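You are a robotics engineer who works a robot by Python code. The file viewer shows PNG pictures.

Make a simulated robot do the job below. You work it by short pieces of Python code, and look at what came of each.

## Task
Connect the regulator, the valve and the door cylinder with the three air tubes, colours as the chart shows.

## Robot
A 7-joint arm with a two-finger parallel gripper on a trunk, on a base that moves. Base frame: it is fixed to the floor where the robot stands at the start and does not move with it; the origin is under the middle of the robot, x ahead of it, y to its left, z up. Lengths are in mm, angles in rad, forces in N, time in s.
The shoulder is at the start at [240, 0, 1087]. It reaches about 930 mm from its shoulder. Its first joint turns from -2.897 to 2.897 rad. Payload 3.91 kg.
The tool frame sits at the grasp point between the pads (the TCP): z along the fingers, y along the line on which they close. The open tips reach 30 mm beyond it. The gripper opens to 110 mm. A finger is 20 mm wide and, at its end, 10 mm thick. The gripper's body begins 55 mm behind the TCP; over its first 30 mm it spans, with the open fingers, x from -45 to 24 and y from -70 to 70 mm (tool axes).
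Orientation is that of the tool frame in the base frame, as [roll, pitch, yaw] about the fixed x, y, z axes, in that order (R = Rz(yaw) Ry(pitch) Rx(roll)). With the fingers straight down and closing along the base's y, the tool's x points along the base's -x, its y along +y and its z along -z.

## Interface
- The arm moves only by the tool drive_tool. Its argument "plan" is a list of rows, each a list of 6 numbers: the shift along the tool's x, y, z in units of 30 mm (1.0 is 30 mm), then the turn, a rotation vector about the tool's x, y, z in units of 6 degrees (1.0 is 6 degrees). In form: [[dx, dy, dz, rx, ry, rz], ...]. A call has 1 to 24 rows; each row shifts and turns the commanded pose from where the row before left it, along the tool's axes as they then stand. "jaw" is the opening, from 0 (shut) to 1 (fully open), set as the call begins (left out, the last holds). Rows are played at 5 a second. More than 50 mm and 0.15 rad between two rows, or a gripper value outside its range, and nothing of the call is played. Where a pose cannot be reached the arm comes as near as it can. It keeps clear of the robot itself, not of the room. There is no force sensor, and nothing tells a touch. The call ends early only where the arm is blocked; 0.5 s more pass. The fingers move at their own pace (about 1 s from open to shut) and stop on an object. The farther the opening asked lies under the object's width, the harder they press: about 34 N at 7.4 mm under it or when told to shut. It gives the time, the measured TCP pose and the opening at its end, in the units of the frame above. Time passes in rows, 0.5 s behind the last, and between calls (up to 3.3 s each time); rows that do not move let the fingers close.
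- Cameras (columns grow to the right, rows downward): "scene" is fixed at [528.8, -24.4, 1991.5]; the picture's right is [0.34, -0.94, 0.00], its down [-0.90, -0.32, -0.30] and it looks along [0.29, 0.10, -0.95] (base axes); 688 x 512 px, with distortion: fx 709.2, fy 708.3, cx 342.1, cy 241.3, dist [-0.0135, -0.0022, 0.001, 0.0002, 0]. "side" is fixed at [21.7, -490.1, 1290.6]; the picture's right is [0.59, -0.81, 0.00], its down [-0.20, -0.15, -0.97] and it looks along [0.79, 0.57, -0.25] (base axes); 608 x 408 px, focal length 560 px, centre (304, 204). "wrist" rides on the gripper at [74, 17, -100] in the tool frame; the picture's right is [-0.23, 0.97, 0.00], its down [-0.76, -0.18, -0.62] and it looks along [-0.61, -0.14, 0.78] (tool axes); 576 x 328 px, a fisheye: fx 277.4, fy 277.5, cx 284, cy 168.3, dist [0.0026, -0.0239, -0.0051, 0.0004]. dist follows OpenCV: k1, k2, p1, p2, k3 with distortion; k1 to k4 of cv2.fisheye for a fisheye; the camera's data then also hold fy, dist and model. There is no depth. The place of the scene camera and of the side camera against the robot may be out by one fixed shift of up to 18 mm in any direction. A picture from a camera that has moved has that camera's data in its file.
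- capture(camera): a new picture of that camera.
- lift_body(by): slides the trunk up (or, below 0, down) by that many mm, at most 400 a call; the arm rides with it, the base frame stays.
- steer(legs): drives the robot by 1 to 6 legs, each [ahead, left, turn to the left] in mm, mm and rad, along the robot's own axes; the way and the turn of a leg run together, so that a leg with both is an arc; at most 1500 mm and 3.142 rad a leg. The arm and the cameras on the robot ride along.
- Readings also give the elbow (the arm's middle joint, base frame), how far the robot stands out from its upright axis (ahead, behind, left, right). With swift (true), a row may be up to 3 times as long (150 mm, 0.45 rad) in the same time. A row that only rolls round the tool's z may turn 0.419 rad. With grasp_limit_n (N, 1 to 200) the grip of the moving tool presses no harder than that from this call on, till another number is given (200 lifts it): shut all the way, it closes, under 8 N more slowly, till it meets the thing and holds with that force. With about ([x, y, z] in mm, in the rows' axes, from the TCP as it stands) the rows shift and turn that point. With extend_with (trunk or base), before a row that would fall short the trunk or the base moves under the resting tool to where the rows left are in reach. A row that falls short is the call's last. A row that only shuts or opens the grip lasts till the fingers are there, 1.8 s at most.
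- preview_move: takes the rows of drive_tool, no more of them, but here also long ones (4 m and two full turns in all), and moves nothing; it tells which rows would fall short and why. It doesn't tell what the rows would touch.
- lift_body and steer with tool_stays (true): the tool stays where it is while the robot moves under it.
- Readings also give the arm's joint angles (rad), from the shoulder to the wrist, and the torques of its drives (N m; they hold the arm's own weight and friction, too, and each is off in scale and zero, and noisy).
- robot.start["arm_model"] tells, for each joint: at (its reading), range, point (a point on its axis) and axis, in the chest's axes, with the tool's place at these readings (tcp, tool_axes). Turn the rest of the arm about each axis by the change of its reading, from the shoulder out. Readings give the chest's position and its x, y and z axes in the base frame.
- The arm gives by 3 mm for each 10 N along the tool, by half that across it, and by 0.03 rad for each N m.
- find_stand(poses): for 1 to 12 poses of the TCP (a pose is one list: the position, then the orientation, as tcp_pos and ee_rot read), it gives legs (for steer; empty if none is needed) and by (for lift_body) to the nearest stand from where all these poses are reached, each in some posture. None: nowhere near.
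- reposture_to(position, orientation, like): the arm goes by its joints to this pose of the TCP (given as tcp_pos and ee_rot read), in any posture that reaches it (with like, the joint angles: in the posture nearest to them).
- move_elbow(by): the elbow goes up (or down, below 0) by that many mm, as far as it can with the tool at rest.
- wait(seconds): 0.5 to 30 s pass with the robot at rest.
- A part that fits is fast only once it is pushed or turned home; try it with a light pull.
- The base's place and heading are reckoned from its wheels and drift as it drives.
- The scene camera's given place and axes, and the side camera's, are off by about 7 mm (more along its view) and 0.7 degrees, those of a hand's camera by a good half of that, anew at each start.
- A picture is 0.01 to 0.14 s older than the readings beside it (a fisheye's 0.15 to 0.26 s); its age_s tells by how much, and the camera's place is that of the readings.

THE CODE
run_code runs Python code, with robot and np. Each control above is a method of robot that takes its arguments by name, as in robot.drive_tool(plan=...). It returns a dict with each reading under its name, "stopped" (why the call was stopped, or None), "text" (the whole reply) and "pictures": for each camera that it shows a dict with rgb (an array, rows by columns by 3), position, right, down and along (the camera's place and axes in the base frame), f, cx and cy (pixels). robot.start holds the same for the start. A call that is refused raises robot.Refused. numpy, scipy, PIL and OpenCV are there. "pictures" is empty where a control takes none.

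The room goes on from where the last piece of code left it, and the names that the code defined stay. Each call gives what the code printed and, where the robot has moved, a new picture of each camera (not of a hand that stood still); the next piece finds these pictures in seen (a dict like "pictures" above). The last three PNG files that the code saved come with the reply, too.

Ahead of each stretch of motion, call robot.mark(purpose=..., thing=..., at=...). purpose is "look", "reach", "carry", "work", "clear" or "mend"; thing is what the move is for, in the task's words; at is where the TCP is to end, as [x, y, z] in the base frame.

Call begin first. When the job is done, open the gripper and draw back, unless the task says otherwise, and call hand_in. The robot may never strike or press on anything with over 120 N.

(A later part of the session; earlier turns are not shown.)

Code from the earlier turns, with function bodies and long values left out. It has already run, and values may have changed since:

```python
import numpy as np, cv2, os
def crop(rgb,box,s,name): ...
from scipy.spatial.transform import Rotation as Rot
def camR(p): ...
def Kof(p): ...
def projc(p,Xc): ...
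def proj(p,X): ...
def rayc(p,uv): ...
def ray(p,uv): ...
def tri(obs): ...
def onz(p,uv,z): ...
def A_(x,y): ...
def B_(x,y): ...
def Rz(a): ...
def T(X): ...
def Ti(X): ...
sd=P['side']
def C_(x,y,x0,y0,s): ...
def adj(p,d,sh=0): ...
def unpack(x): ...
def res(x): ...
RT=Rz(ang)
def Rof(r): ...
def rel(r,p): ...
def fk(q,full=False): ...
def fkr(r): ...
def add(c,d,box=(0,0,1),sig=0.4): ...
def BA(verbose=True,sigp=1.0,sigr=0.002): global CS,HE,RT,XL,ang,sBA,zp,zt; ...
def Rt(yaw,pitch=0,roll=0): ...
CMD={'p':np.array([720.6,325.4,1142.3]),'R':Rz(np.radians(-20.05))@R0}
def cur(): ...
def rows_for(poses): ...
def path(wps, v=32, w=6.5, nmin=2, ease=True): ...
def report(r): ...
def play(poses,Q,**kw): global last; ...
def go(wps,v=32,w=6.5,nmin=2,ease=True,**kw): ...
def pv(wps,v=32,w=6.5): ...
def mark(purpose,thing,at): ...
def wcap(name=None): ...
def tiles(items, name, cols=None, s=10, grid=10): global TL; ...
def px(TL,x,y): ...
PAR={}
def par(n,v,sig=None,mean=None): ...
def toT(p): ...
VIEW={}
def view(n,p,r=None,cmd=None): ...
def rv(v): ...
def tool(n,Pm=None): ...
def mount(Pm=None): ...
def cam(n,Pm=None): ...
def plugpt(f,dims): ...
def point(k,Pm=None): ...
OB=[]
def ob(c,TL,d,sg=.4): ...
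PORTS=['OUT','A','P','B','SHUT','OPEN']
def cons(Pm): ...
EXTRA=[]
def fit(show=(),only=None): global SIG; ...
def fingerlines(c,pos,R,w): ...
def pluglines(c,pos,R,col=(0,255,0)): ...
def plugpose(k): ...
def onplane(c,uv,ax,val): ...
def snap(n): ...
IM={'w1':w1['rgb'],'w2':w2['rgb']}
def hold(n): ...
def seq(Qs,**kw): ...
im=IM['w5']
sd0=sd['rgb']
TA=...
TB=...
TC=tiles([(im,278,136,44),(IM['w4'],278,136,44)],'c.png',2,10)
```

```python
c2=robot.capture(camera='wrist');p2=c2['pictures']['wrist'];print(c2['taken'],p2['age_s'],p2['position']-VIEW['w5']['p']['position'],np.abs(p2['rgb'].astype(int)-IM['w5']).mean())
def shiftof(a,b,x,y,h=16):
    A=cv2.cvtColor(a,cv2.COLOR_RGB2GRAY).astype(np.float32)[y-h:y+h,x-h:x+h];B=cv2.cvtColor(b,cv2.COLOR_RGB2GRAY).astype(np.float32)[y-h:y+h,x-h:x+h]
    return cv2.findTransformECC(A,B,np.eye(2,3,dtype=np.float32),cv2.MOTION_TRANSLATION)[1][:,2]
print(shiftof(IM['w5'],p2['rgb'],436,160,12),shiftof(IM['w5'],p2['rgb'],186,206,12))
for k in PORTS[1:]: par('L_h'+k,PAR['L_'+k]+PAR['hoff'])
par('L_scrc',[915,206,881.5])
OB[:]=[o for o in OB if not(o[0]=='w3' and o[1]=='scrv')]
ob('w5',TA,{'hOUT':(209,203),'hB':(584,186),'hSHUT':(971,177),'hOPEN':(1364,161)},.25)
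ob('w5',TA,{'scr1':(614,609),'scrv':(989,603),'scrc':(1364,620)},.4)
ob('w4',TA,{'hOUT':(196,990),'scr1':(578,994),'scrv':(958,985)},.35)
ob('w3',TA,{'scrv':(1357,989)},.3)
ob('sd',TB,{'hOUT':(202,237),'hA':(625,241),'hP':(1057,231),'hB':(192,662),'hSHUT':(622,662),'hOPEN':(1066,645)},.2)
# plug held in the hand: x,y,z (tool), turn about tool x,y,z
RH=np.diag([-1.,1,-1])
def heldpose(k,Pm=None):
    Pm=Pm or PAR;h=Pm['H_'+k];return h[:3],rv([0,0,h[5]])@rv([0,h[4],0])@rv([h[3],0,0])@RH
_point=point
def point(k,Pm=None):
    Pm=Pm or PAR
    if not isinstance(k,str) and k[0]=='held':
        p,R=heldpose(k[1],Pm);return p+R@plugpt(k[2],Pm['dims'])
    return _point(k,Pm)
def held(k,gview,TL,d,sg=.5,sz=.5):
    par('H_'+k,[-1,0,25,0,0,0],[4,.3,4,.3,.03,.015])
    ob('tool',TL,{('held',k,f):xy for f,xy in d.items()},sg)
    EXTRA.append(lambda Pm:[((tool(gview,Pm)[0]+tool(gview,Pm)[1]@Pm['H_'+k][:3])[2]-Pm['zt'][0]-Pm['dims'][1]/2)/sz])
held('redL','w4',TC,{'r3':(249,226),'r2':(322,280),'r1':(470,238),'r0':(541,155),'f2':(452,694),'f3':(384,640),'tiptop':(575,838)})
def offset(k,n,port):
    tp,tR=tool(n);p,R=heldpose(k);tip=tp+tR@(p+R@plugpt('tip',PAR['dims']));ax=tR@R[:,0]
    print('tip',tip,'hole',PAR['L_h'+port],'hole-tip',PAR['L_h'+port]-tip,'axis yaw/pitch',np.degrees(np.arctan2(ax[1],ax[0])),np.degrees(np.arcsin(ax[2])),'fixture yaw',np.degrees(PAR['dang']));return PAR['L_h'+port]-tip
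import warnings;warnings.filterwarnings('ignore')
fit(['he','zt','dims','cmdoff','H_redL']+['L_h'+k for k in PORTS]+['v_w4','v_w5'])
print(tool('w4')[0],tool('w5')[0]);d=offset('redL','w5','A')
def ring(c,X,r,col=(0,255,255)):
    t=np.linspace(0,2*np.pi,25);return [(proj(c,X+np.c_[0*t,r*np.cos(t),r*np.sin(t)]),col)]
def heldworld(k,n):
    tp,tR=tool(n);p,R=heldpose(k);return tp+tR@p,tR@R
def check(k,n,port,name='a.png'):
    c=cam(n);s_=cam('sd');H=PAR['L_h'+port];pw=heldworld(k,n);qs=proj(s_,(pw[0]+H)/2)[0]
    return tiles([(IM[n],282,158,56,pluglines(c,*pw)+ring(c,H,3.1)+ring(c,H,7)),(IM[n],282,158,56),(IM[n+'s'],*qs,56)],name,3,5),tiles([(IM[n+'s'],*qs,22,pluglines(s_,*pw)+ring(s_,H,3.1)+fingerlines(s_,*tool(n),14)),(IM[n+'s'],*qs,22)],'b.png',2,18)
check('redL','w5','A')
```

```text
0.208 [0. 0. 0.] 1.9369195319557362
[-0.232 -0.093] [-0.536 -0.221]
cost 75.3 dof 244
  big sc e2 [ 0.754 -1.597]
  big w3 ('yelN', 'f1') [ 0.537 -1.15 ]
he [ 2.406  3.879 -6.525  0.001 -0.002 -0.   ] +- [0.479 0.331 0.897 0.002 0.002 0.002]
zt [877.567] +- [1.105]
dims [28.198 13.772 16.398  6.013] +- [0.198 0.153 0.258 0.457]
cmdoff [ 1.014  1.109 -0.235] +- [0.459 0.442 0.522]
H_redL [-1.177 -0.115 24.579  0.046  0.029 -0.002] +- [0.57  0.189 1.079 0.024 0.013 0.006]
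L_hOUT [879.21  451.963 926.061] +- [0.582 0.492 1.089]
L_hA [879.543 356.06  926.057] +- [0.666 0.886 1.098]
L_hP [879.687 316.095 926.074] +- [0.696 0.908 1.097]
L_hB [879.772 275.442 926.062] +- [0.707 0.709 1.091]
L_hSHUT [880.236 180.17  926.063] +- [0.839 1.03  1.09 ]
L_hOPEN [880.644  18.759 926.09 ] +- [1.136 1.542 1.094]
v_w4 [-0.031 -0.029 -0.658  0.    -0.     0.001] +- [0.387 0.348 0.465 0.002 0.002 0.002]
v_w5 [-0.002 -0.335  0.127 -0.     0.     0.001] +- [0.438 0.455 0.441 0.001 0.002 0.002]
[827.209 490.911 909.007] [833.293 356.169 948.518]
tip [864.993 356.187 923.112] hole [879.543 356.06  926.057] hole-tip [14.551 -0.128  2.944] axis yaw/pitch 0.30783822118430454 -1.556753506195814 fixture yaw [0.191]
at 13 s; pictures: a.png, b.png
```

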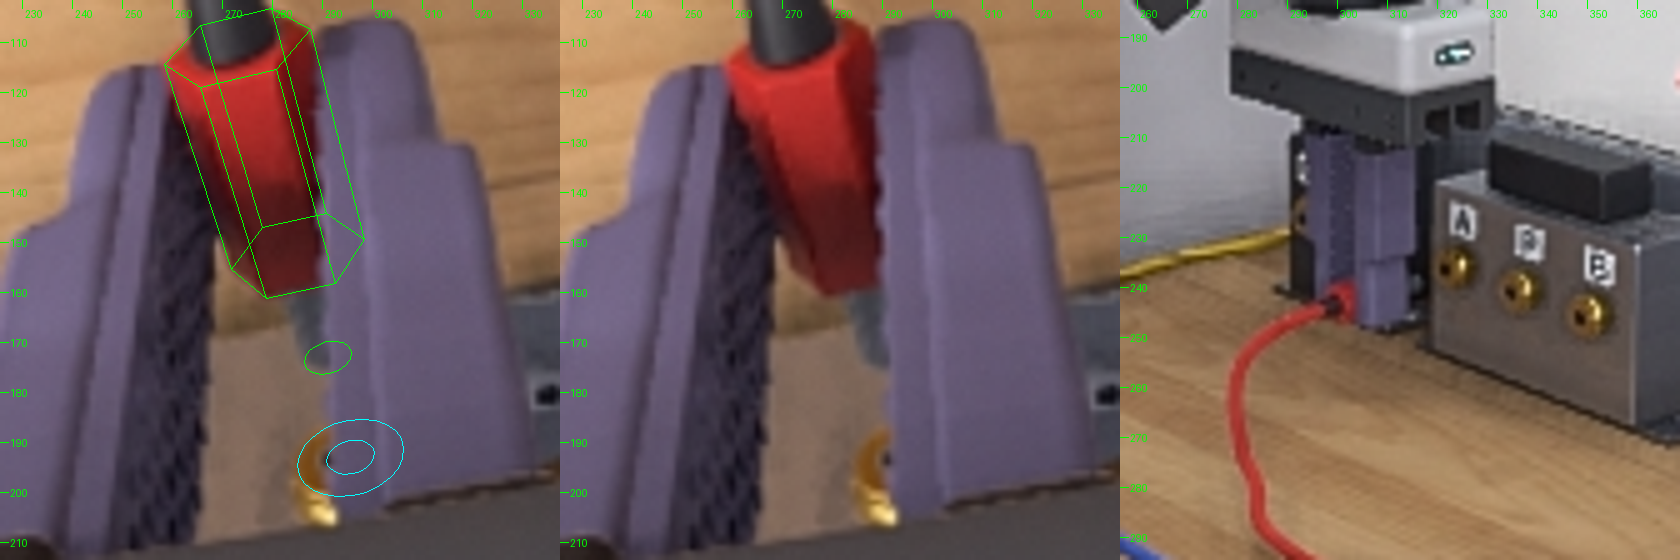

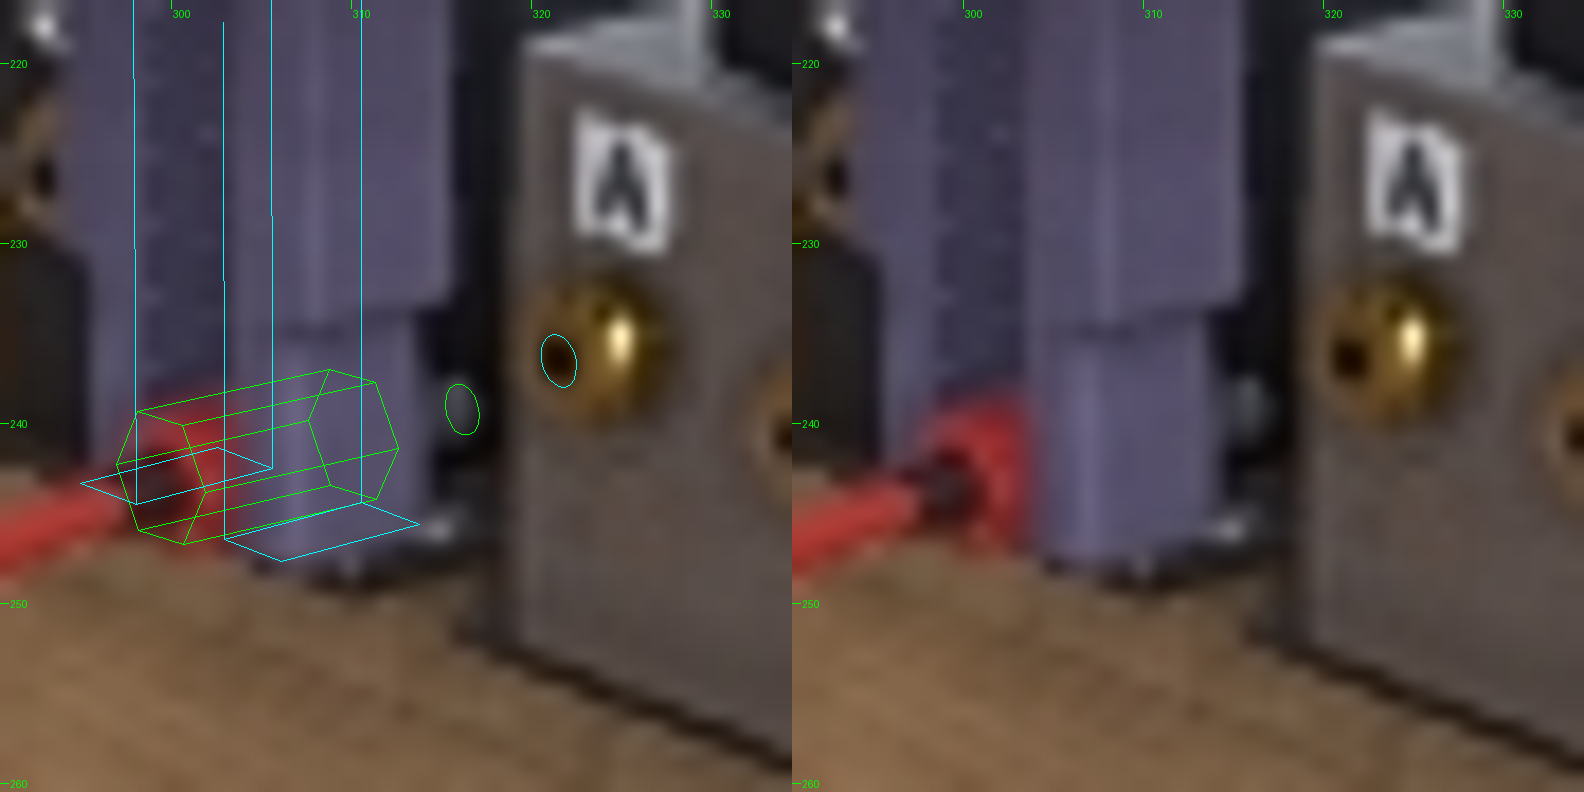

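```python
mark('carry','red air tube to valve port A',[845.5,354.3,952.6])
r=seq([[836,354.6,951.5,0.0],[841,354.4,952.4,0.0],[844.5,354.3,952.6,0.0],[845.5,354.3,952.6,0.0]])
```

```text
t 13.8 stopped None cmd [845.5 354.3 952.6   0. ] tcp [846.727 355.681 952.6  ] fk [846.132 354.568 953.286] rot err [ 0.001 -0.    -0.004] w 14.6
  q [-1.346, 1.785, 1.574, 1.73, -1.784, -1.532, -0.473] tau [-0.88, 16.25, -8.56, -1.14, 0.0, 0.0, -0.04] elbow [ 509.089  487.942 1165.   ] chest z 1087.7
at 14 s; pictures: scene, wrist, side
```

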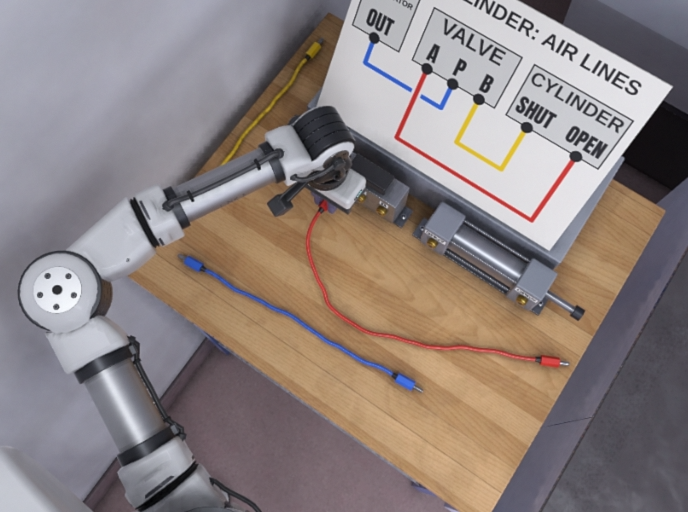

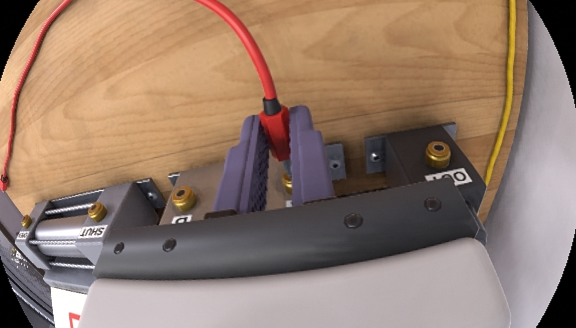

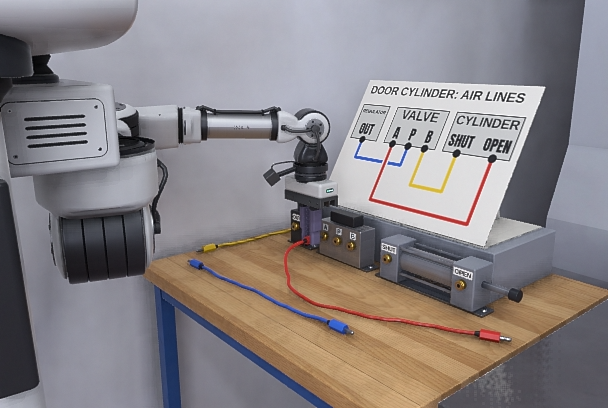

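```python
def warp_find(n,k,ref,h=7):
    # find landmark k in view n by matching the patch of a nearby view
    uv=[o[2] for o in OB if o[0]==ref and o[1]==k][0];q=proj(cam(n),point(k))[0]+(uv-proj(cam(ref),point(k))[0])
    g=lambda a:cv2.GaussianBlur(a.astype(np.float32),(0,0),.6)
    A=cv2.getRectSubPix(g(IM[ref]),(2*h+1,2*h+1),tuple(map(float,uv)));best=(-2,None);G=g(IM[n])
    for step,rad in((.5,3.5),(.1,.5)):
        c0=q if best[1] is None else best[1]
        for dx in np.arange(-rad,rad+.01,step):
            for dy in np.arange(-rad,rad+.01,step):
                B=cv2.getRectSubPix(G,(2*h+1,2*h+1),(float(c0[0]+dx),float(c0[1]+dy)));s=cv2.matchTemplate(A,B,cv2.TM_CCOEFF_NORMED)[0,0]
                if s>best[0]: best=(s,c0+[dx,dy])
    return best
def track(n,ref,ks,h=5,thr=.85):
    for k in ks:
        s,uv=warp_find(n,k,ref,h);print(k,round(float(s),3),uv,uv-proj(cam(n),point(k))[0])
        if s>thr: OB.append((n,k,uv,.3 if k[0]=='h' else .45))
im=snap('w6');track('w6','w5',['hOUT','hB','hSHUT','hOPEN','scr1','scrc'])
print('plug shift',shiftof(IM['w5'],im,274,118,12))
fit(['v_w6'],only=['v_w6']);print(tool('w6')[0]);d=offset('redL','w6','A');check('redL','w6','A')
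```

```text
hOUT 0.983 [438.423 147.709] [1.404 0.879]
hB 0.991 [180.58  192.673] [ 2.296 -0.173]
hSHUT 0.887 [ 92.485 209.047] [0.743 1.569]
hOPEN 0.976 [ 23.566 218.436] [0.721 0.018]
scr1 0.992 [375.648 157.626] [ 1.453 -0.109]
scrc 0.984 [151.193 197.161] [ 1.8 -0.5]
plug shift [-0.01  -0.005]
cost 90.0 dof 444
  big sc e2 [ 0.754 -1.597]
  big w3 ('yelN', 'f1') [ 0.537 -1.15 ]
  big w6 hSHUT [ 0.552 -1.375]
v_w6 [-0.682 -1.165  0.076 -0.001 -0.001  0.   ] +- [0.212 0.216 0.229 0.001 0.002 0.001]
[846.488 354.659 952.202]
tip [878.166 354.707 926.771] hole [879.543 356.06  926.057] hole-tip [ 1.377  1.353 -0.714] axis yaw/pitch 0.3523385396135498 -1.6037622957007818 fixture yaw [0.191]
at 14 s; pictures: a.png, b.png
```

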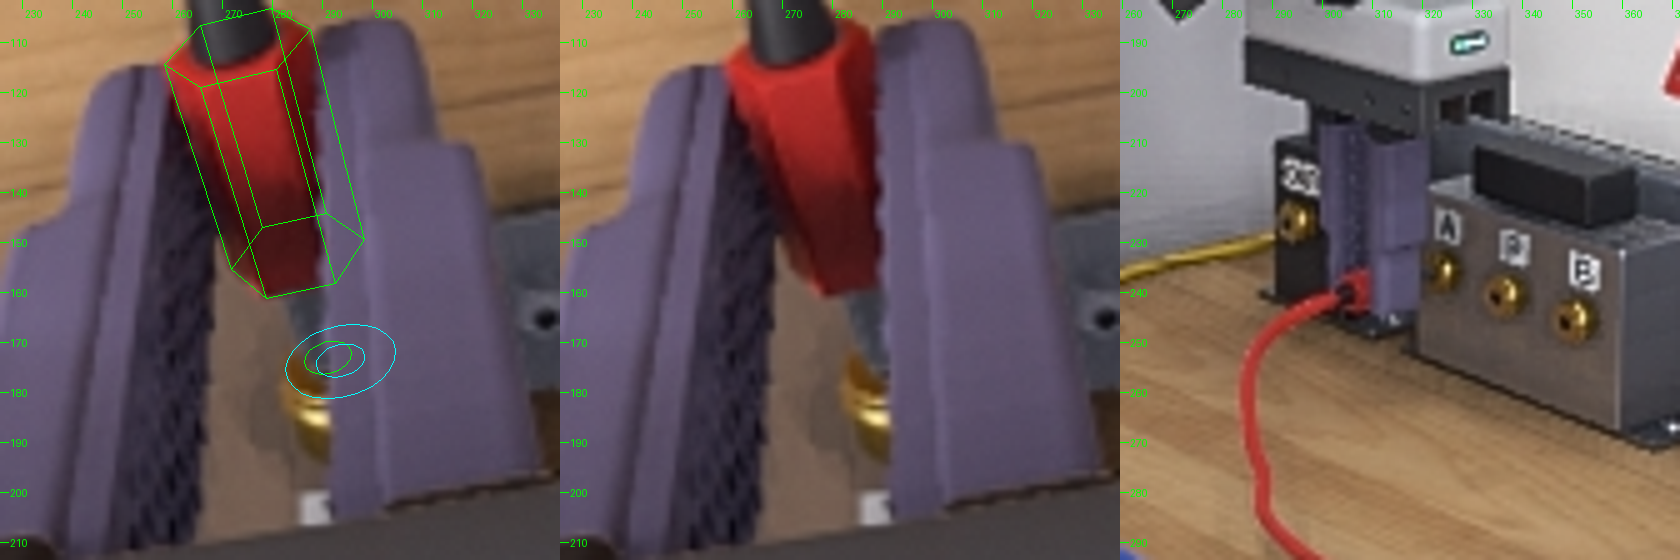

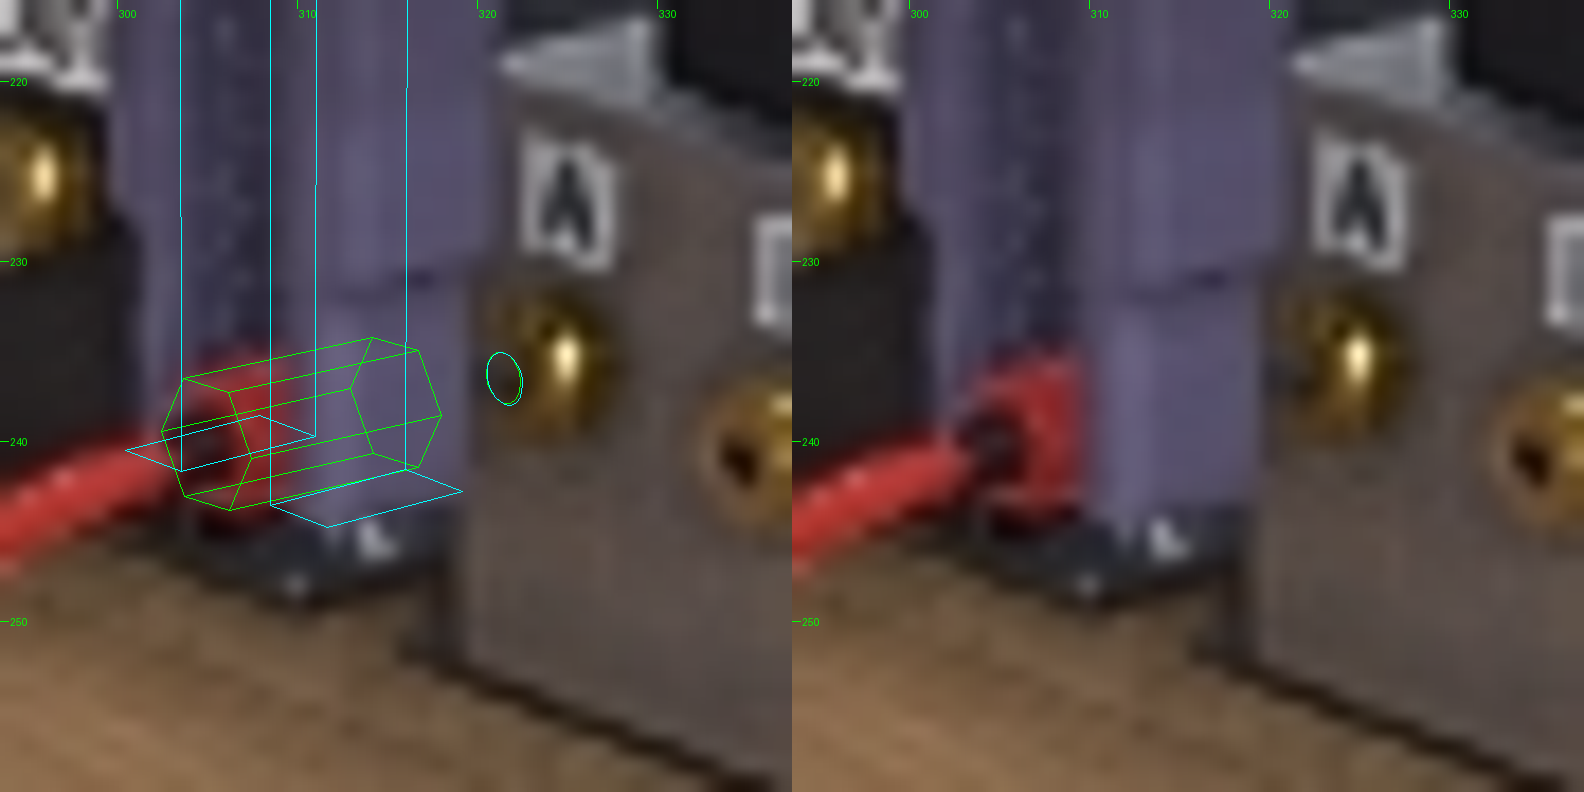

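```python
mark('work','red air tube into valve port A',[853.5,355.0,952.0])
r=seq([[846,355.0,952.0,0.0],[848,355.0,952.0,0.0],[851,355.0,952.0,0.0],[853.5,355.0,952.0,0.0]])
```

```text
t 14.9 stopped None cmd [853.5 355.  952.    0. ] tcp [852.544 355.987 950.6  ] fk [852.416 355.721 951.28 ] rot err [ 0.003  0.004 -0.005] w 14.6
  q [-1.326, 1.778, 1.58, 1.7, -1.78, -1.539, -0.464] tau [0.75, 16.87, -9.57, -2.96, 0.46, 0.88, 0.0] elbow [ 518.226  483.543 1159.9  ] chest z 1087.8
at 15 s; pictures: scene, wrist, side
```

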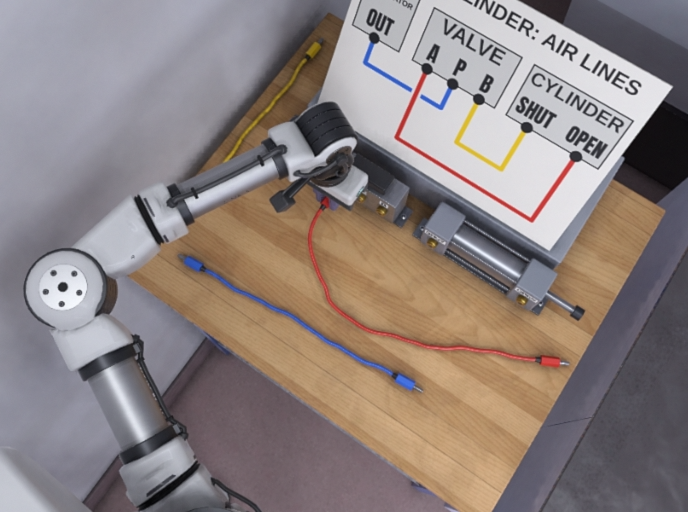

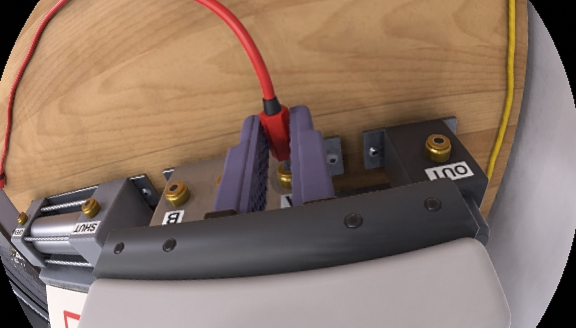

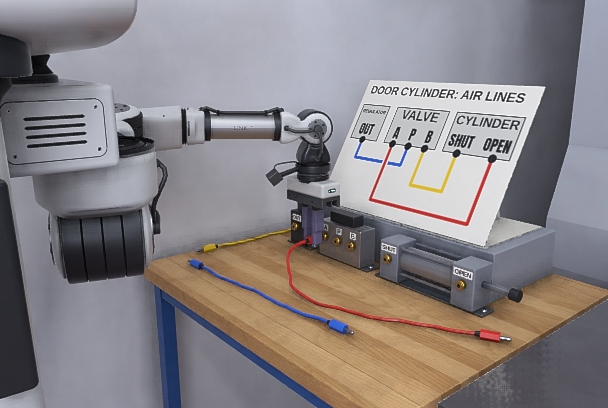

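```python
def state(n,ref,k,port,ks,pref):
    im=snap(n);track(n,ref,ks)
    print('plug shift',shiftof(IM[pref],im,274,118,12))
    fit(only=['v_'+n]);tp,tR=tool(n);print('tool',tp,'tool-cmd',tp-cur()[:3],'rot',Rot.from_matrix(tR@(RT.T@CMD['R']).T).as_rotvec());d=offset(k,n,port);check(k,n,port);return d
state('w7','w6','redL','A',['hOUT','hB','hOPEN','scr1','scrc'],'w5')
```

```text
hOUT 0.994 [438.431 140.445] [ 0.188 -0.564]
hB 0.987 [173.386 187.329] [-0.064 -0.843]
hOPEN 0.991 [ 19.556 215.455] [-0.162 -0.08 ]
scr1 0.987 [373.862 152.473] [-0.135 -1.118]
scrc 0.992 [145.594 193.384] [-0.107 -1.115]
plug shift [-0.027 -0.068]
cost 94.1 dof 463
  big sc e2 [ 0.754 -1.597]
  big w3 ('yelN', 'f1') [ 0.537 -1.15 ]
  big w6 hSHUT [ 0.552 -1.375]
tool [853.496 356.187 951.03 ] tool-cmd [-0.004  1.187 -0.97 ] rot [-0.002  0.003  0.005]
tip [885.073 356.246 925.473] hole [879.543 356.06  926.057] hole-tip [-5.529 -0.186  0.584] axis yaw/pitch 0.39405331464097026 -1.8320384675161863 fixture yaw [0.191]
at 15 s; pictures: a.png, b.png
```

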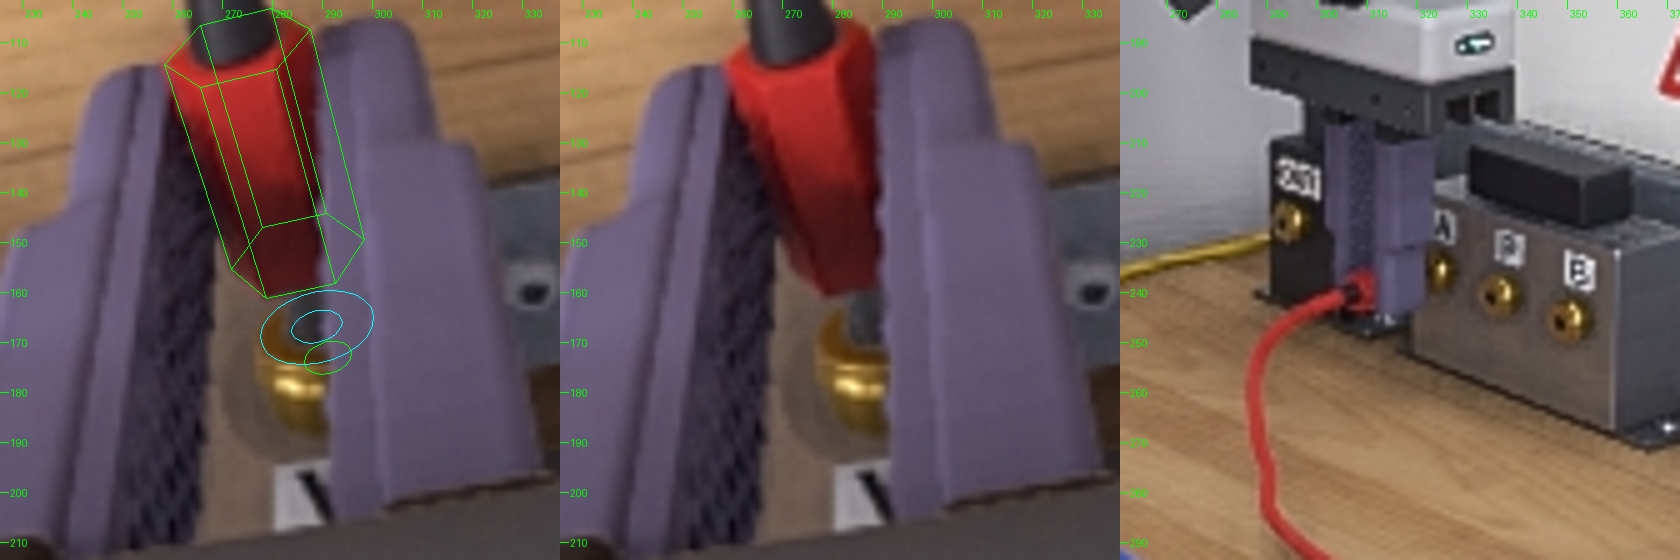

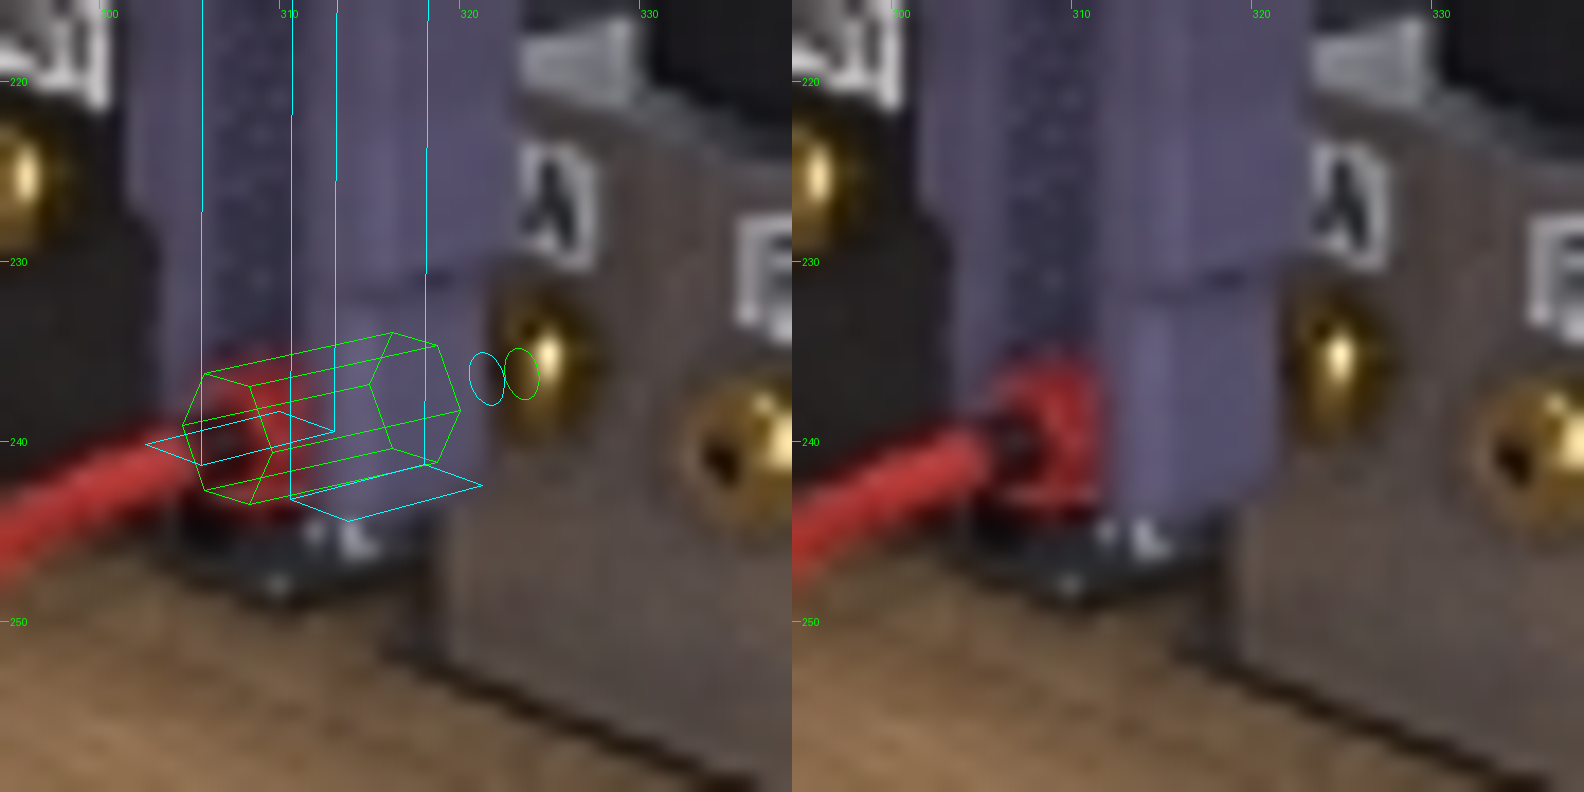

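```python
def force(r):
    q=r['joint angles'];p,R,pp=fk(q,True);C=RT.T@np.array(r['chest axes']).T
    pt=p+R@np.array([0,0,25.]);J=[]
    for i in (4,5):
        q2=list(q);q2[i]+=1e-4;p2,R2=fk(q2);J.append((C@(p2+R2@np.array([0,0,25.])-pt))[:2]/1e-4/1000)
    return np.linalg.solve(np.array(J),np.array(r['joint torques'][4:6]))
print('force before',force(last))
mark('work','red air tube into valve port A',[867.5,355.0,952.3])
r=seq([[u,355.0,952.3,0.0] for u in (856,859.5,863,865.5,867.5)]);print('force',force(r))
```

```text
force before [4.317 0.099]
t 16.2 stopped None cmd [867.5 355.  952.3   0. ] tcp [864.409 355.728 952.3  ] fk [863.085 355.596 951.361] rot err [ 0.003  0.017 -0.004] w 14.6
  q [-1.29, 1.773, 1.585, 1.649, -1.782, -1.557, -0.449] tau [2.71, 19.28, -12.0, -4.15, 1.42, 2.76, 0.01] elbow [ 526.289  479.686 1157.7  ] chest z 1087.7
force [13.491  0.42 ]
at 16 s; pictures: scene, wrist, side
```

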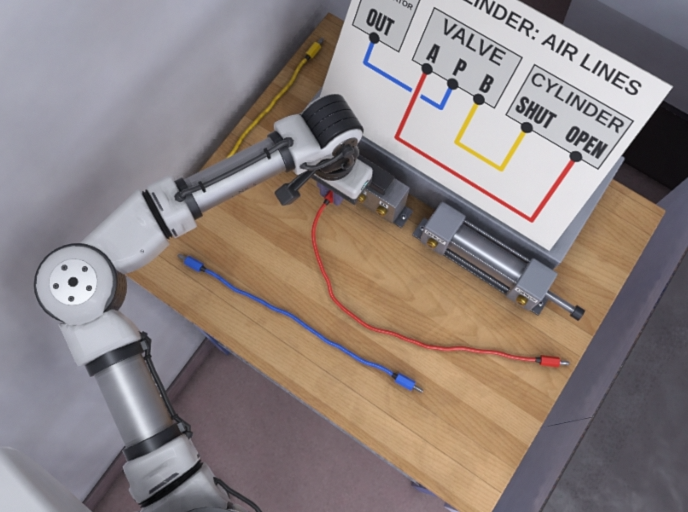

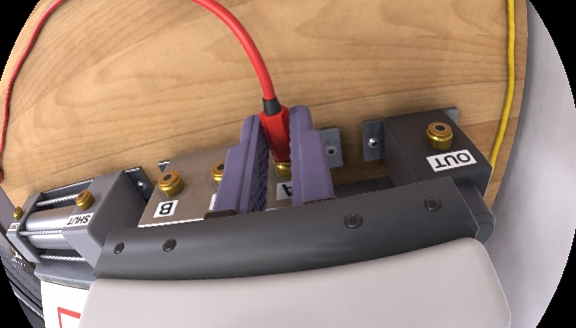

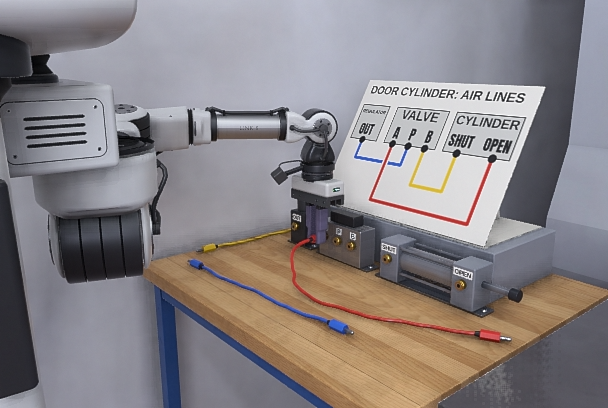

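```python
state('w8','w7','redL','A',['hOUT','hB','hOPEN','scr1','scrc'],'w5')
```

```text
hOUT 0.985 [439.618 127.801] [-0.104  1.789]
hB 0.982 [167.134 176.933] [0.49  1.001]
hOPEN 0.993 [ 15.307 209.869] [0.086 0.903]
scr1 0.988 [373.327 143.34 ] [-0.479  0.209]
scrc 0.966 [140.963 186.603] [ 0.387 -0.145]
plug shift [-0.012 -0.07 ]
cost 111.9 dof 482
  big sc e2 [ 0.754 -1.597]
  big w3 ('yelN', 'f1') [ 0.537 -1.15 ]
  big w6 hSHUT [ 0.552 -1.375]
tool [863.413 356.29  951.326] tool-cmd [-4.087  1.29  -0.974] rot [-0.002  0.017  0.005]
tip [894.633 356.345 925.334] hole [879.543 356.06  926.057] hole-tip [-15.09   -0.285   0.722] axis yaw/pitch 0.3995302447214147 -2.6247418397121804 fixture yaw [0.191]
at 16 s; pictures: a.png, b.png
```

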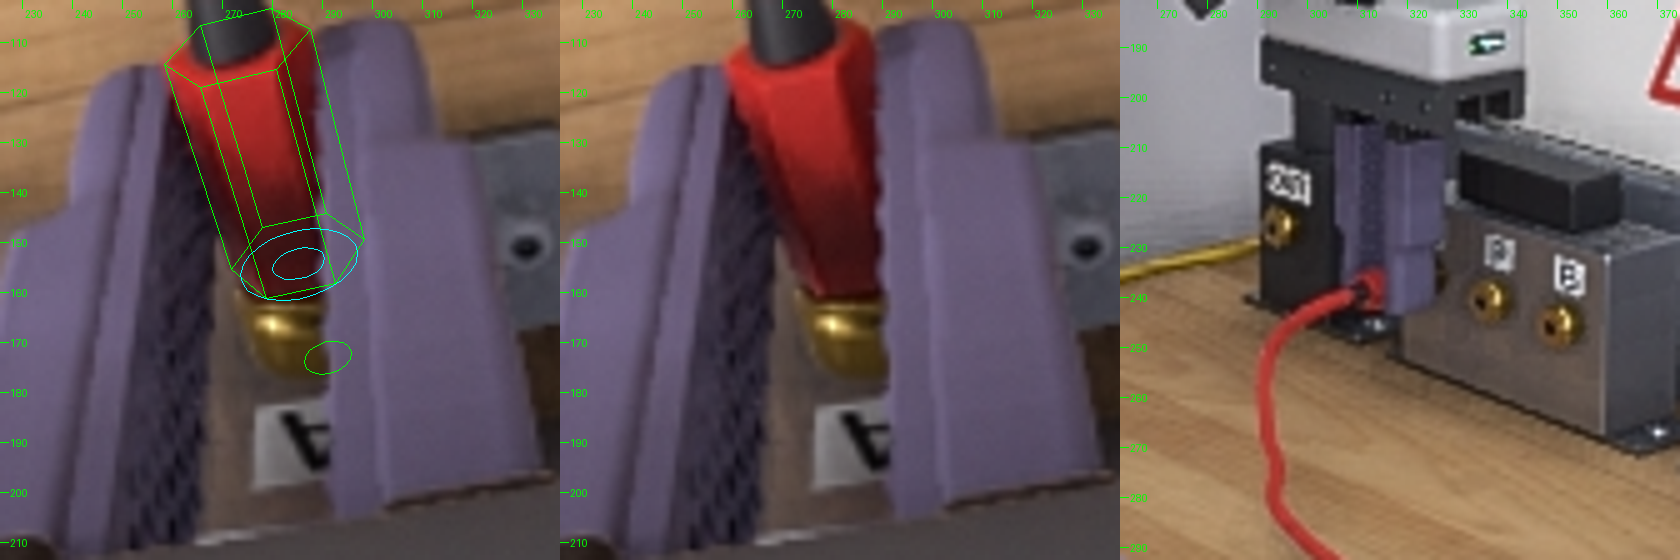

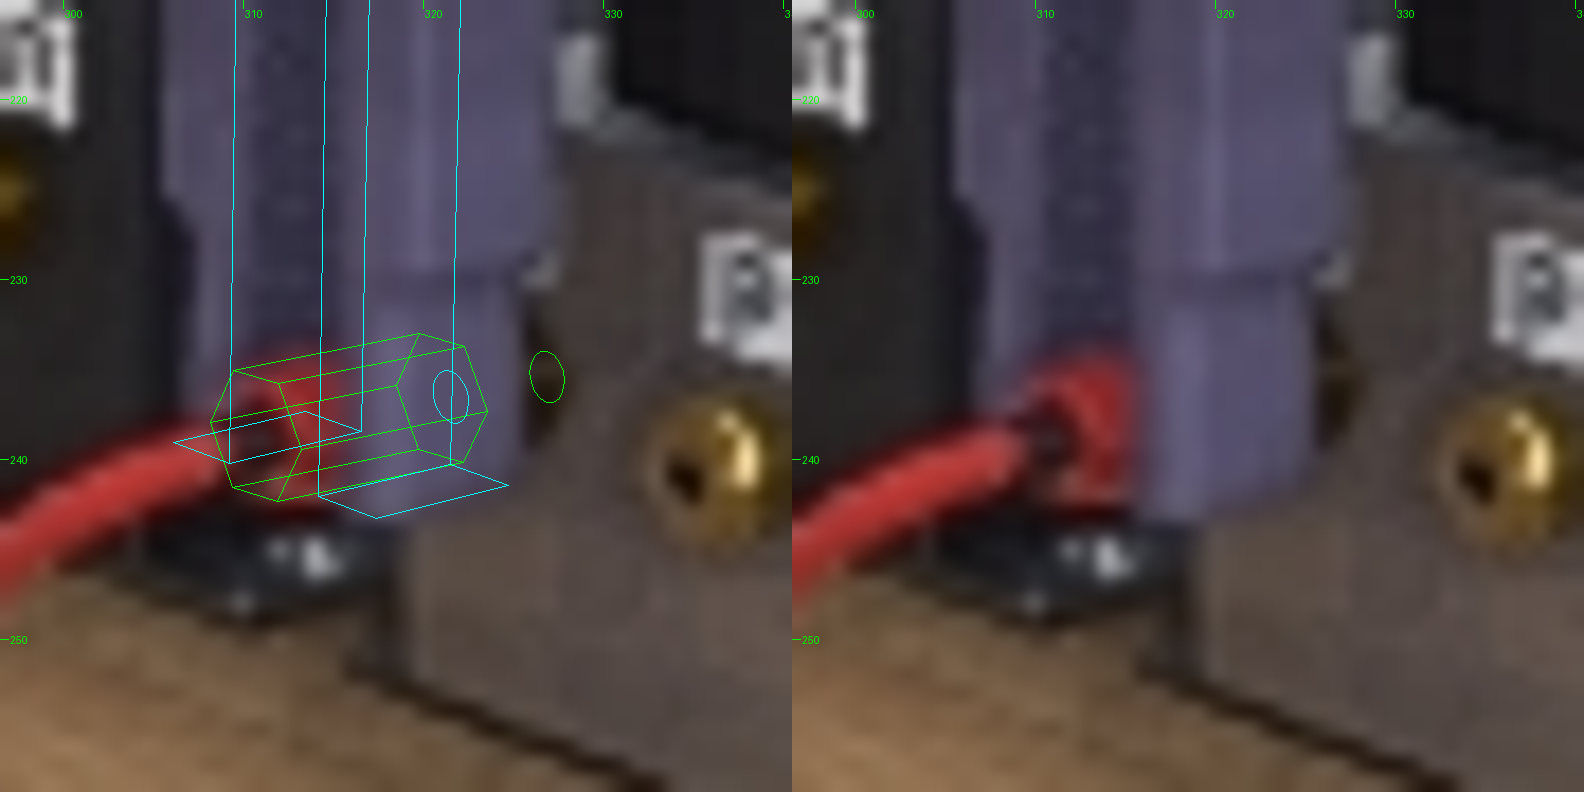

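```python
mark('work','red air tube into valve port A',[871.5,355.0,952.5])
r=seq([[u,355.0,952.5,0.0] for u in (869.5,871.5)]);print('force',force(r))
```

```text
t 16.7 stopped None cmd [871.5 355.  952.5   0. ] tcp [864.506 355.753 952.4  ] fk [862.84  356.475 951.635] rot err [ 0.004  0.019 -0.004] w 14.6
  q [-1.286, 1.773, 1.585, 1.642, -1.784, -1.562, -0.447] tau [3.48, 19.09, -13.03, -5.26, 2.18, 4.0, -0.07] elbow [ 529.419  479.587 1159.6  ] chest z 1087.1
force [19.779  1.146]
at 17 s; pictures: scene, wrist, side
```

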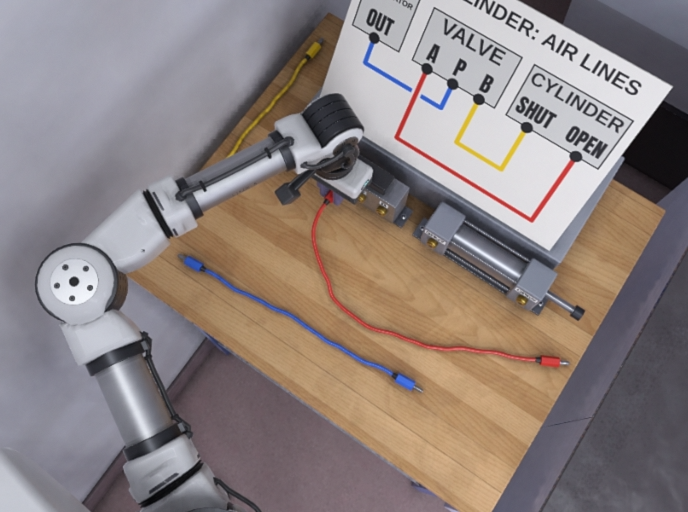

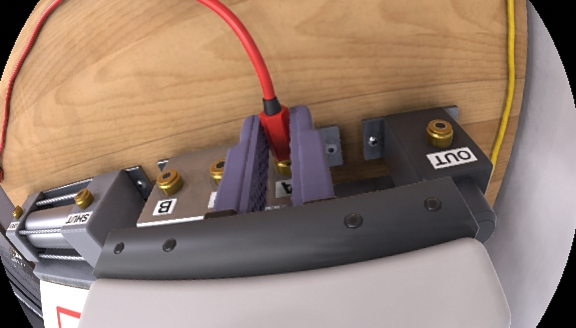

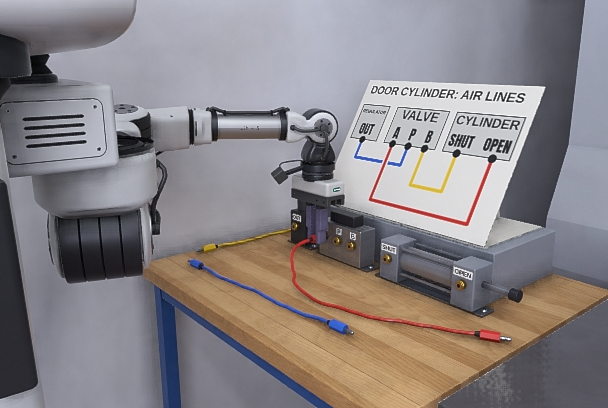

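```python
state('w9','w8','redL','A',['hOUT','hB','hOPEN','scr1','scrc'],'w5')
tiles([(IM['w8'],282,160,24),(IM['w9'],282,160,24)],'b.png',2,14)
```

```text
hOUT 0.991 [439.762 125.367] [ 0.344 -0.29 ]
hB 0.979 [166.259 175.156] [-0.309 -0.474]
hOPEN 0.993 [ 14.74  209.175] [-0.573  0.364]
scr1 0.995 [373.411 141.668] [-0.22  -1.328]
scrc 0.983 [140.347 185.468] [-0.249 -1.183]
plug shift [-0.007 -0.219]
cost 136.4 dof 501
  big sc e2 [ 0.754 -1.597]
  big w3 ('yelN', 'f1') [ 0.537 -1.15 ]
  big w6 hSHUT [ 0.552 -1.375]
tool [864.865 356.251 951.539] tool-cmd [-6.635  1.251 -0.961] rot [-0.002  0.019  0.005]
tip [896.043 356.299 925.497] hole [879.543 356.06  926.057] hole-tip [-16.5    -0.239   0.56 ] axis yaw/pitch 0.3713631556021828 -2.7178413176199174 fixture yaw [0.191]
at 17 s; pictures: a.png, b.png
```

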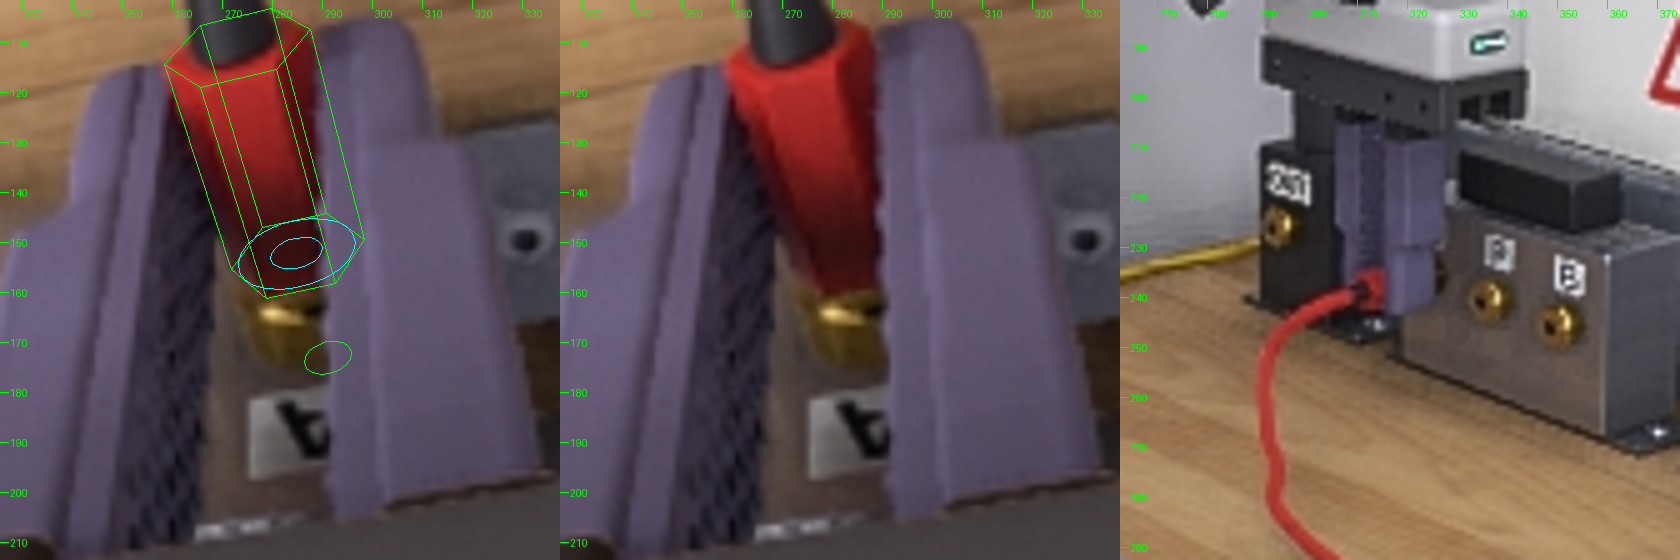

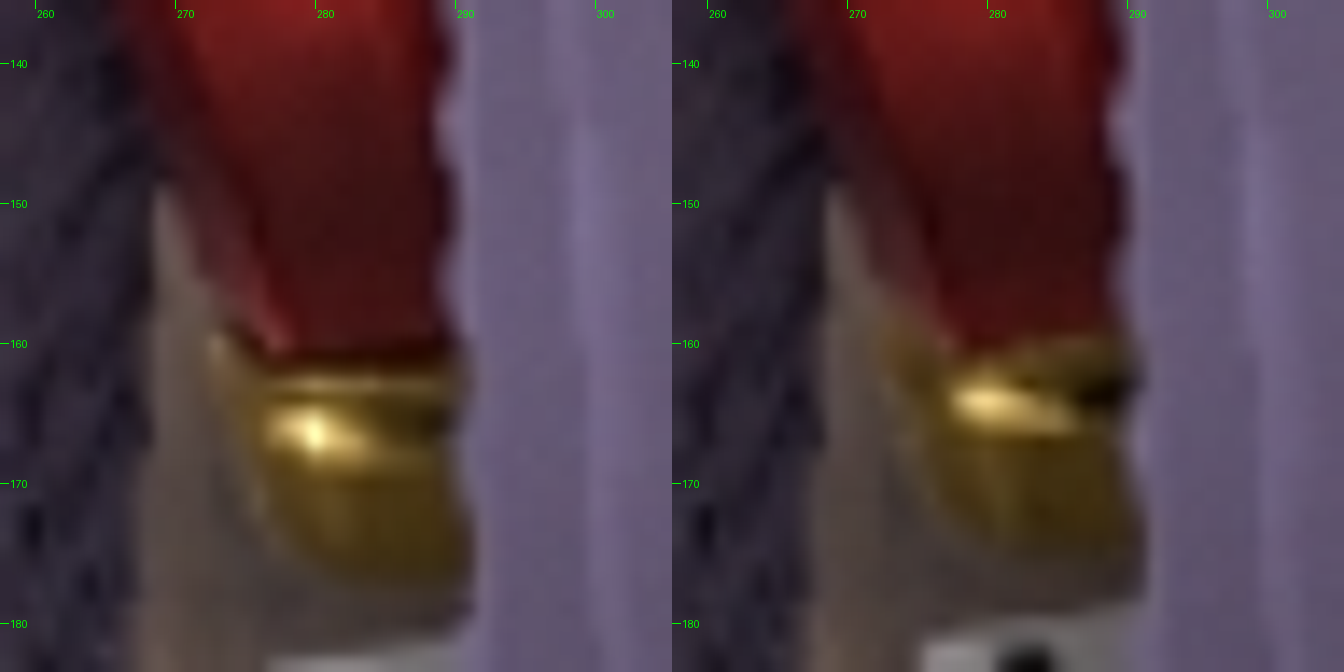

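```python
mark('work','red air tube in valve port A, light pull',[859.5,355.0,952.3])
r=seq([[u,355.0,952.3,0.0] for u in (866,861.5,859.5)]);print('force',force(r))
```

```text
t 17.5 stopped None cmd [859.5 355.  952.3   0. ] tcp [863.9   355.696 951.8  ] fk [862.228 355.624 951.241] rot err [ 0.002 -0.006 -0.003] w 14.6
  q [-1.309, 1.77, 1.574, 1.676, -1.768, -1.541, -0.459] tau [-2.35, 17.26, -8.98, 0.01, -0.93, -1.89, -0.1] elbow [ 521.588  482.575 1158.2  ] chest z 1087.4
force [-9.159 -0.027]
at 18 s; pictures: scene, wrist, side
```

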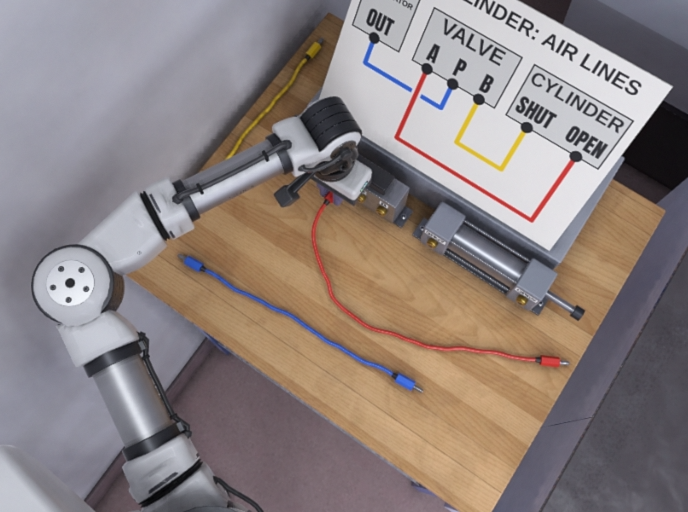

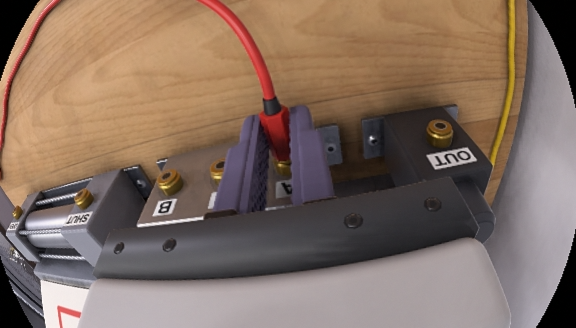

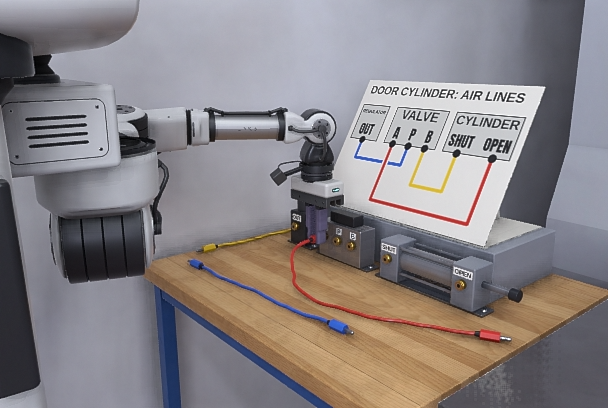

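```python
state('w10','w8','redL','A',['hOUT','hB','hOPEN','scr1','scrc'],'w5')
tiles([(IM['w9'],282,160,24),(IM['w10'],282,160,24),(IM['w10c'],550,362,24),(IM['w10s'],490,337,24)],'b.png',2,14)
TA=TL
```

```text
hOUT 0.994 [439.792 125.519] [ 0.244 -0.09 ]
hB 0.985 [165.976 175.414] [-0.709 -0.274]
hOPEN 0.993 [ 14.631 209.331] [-0.573  0.364]
scr1 0.993 [373.266 140.566] [-0.12  -0.628]
scrc 0.923 [140.122 184.875] [-0.249 -0.383]
plug shift [-0.02  -0.184]
cost 146.9 dof 520
  big sc e2 [ 0.754 -1.597]
  big w3 ('yelN', 'f1') [ 0.537 -1.15 ]
  big w6 hSHUT [ 0.552 -1.375]
tool [863.981 356.243 951.054] tool-cmd [ 4.481  1.243 -1.246] rot [-0.001 -0.007  0.005]
tip [895.813 356.329 925.815] hole [879.543 356.06  926.057] hole-tip [-16.27   -0.269   0.241] axis yaw/pitch 0.3956159866168482 -1.2554916159408303 fixture yaw [0.191]
at 18 s; pictures: a.png, b.png
```

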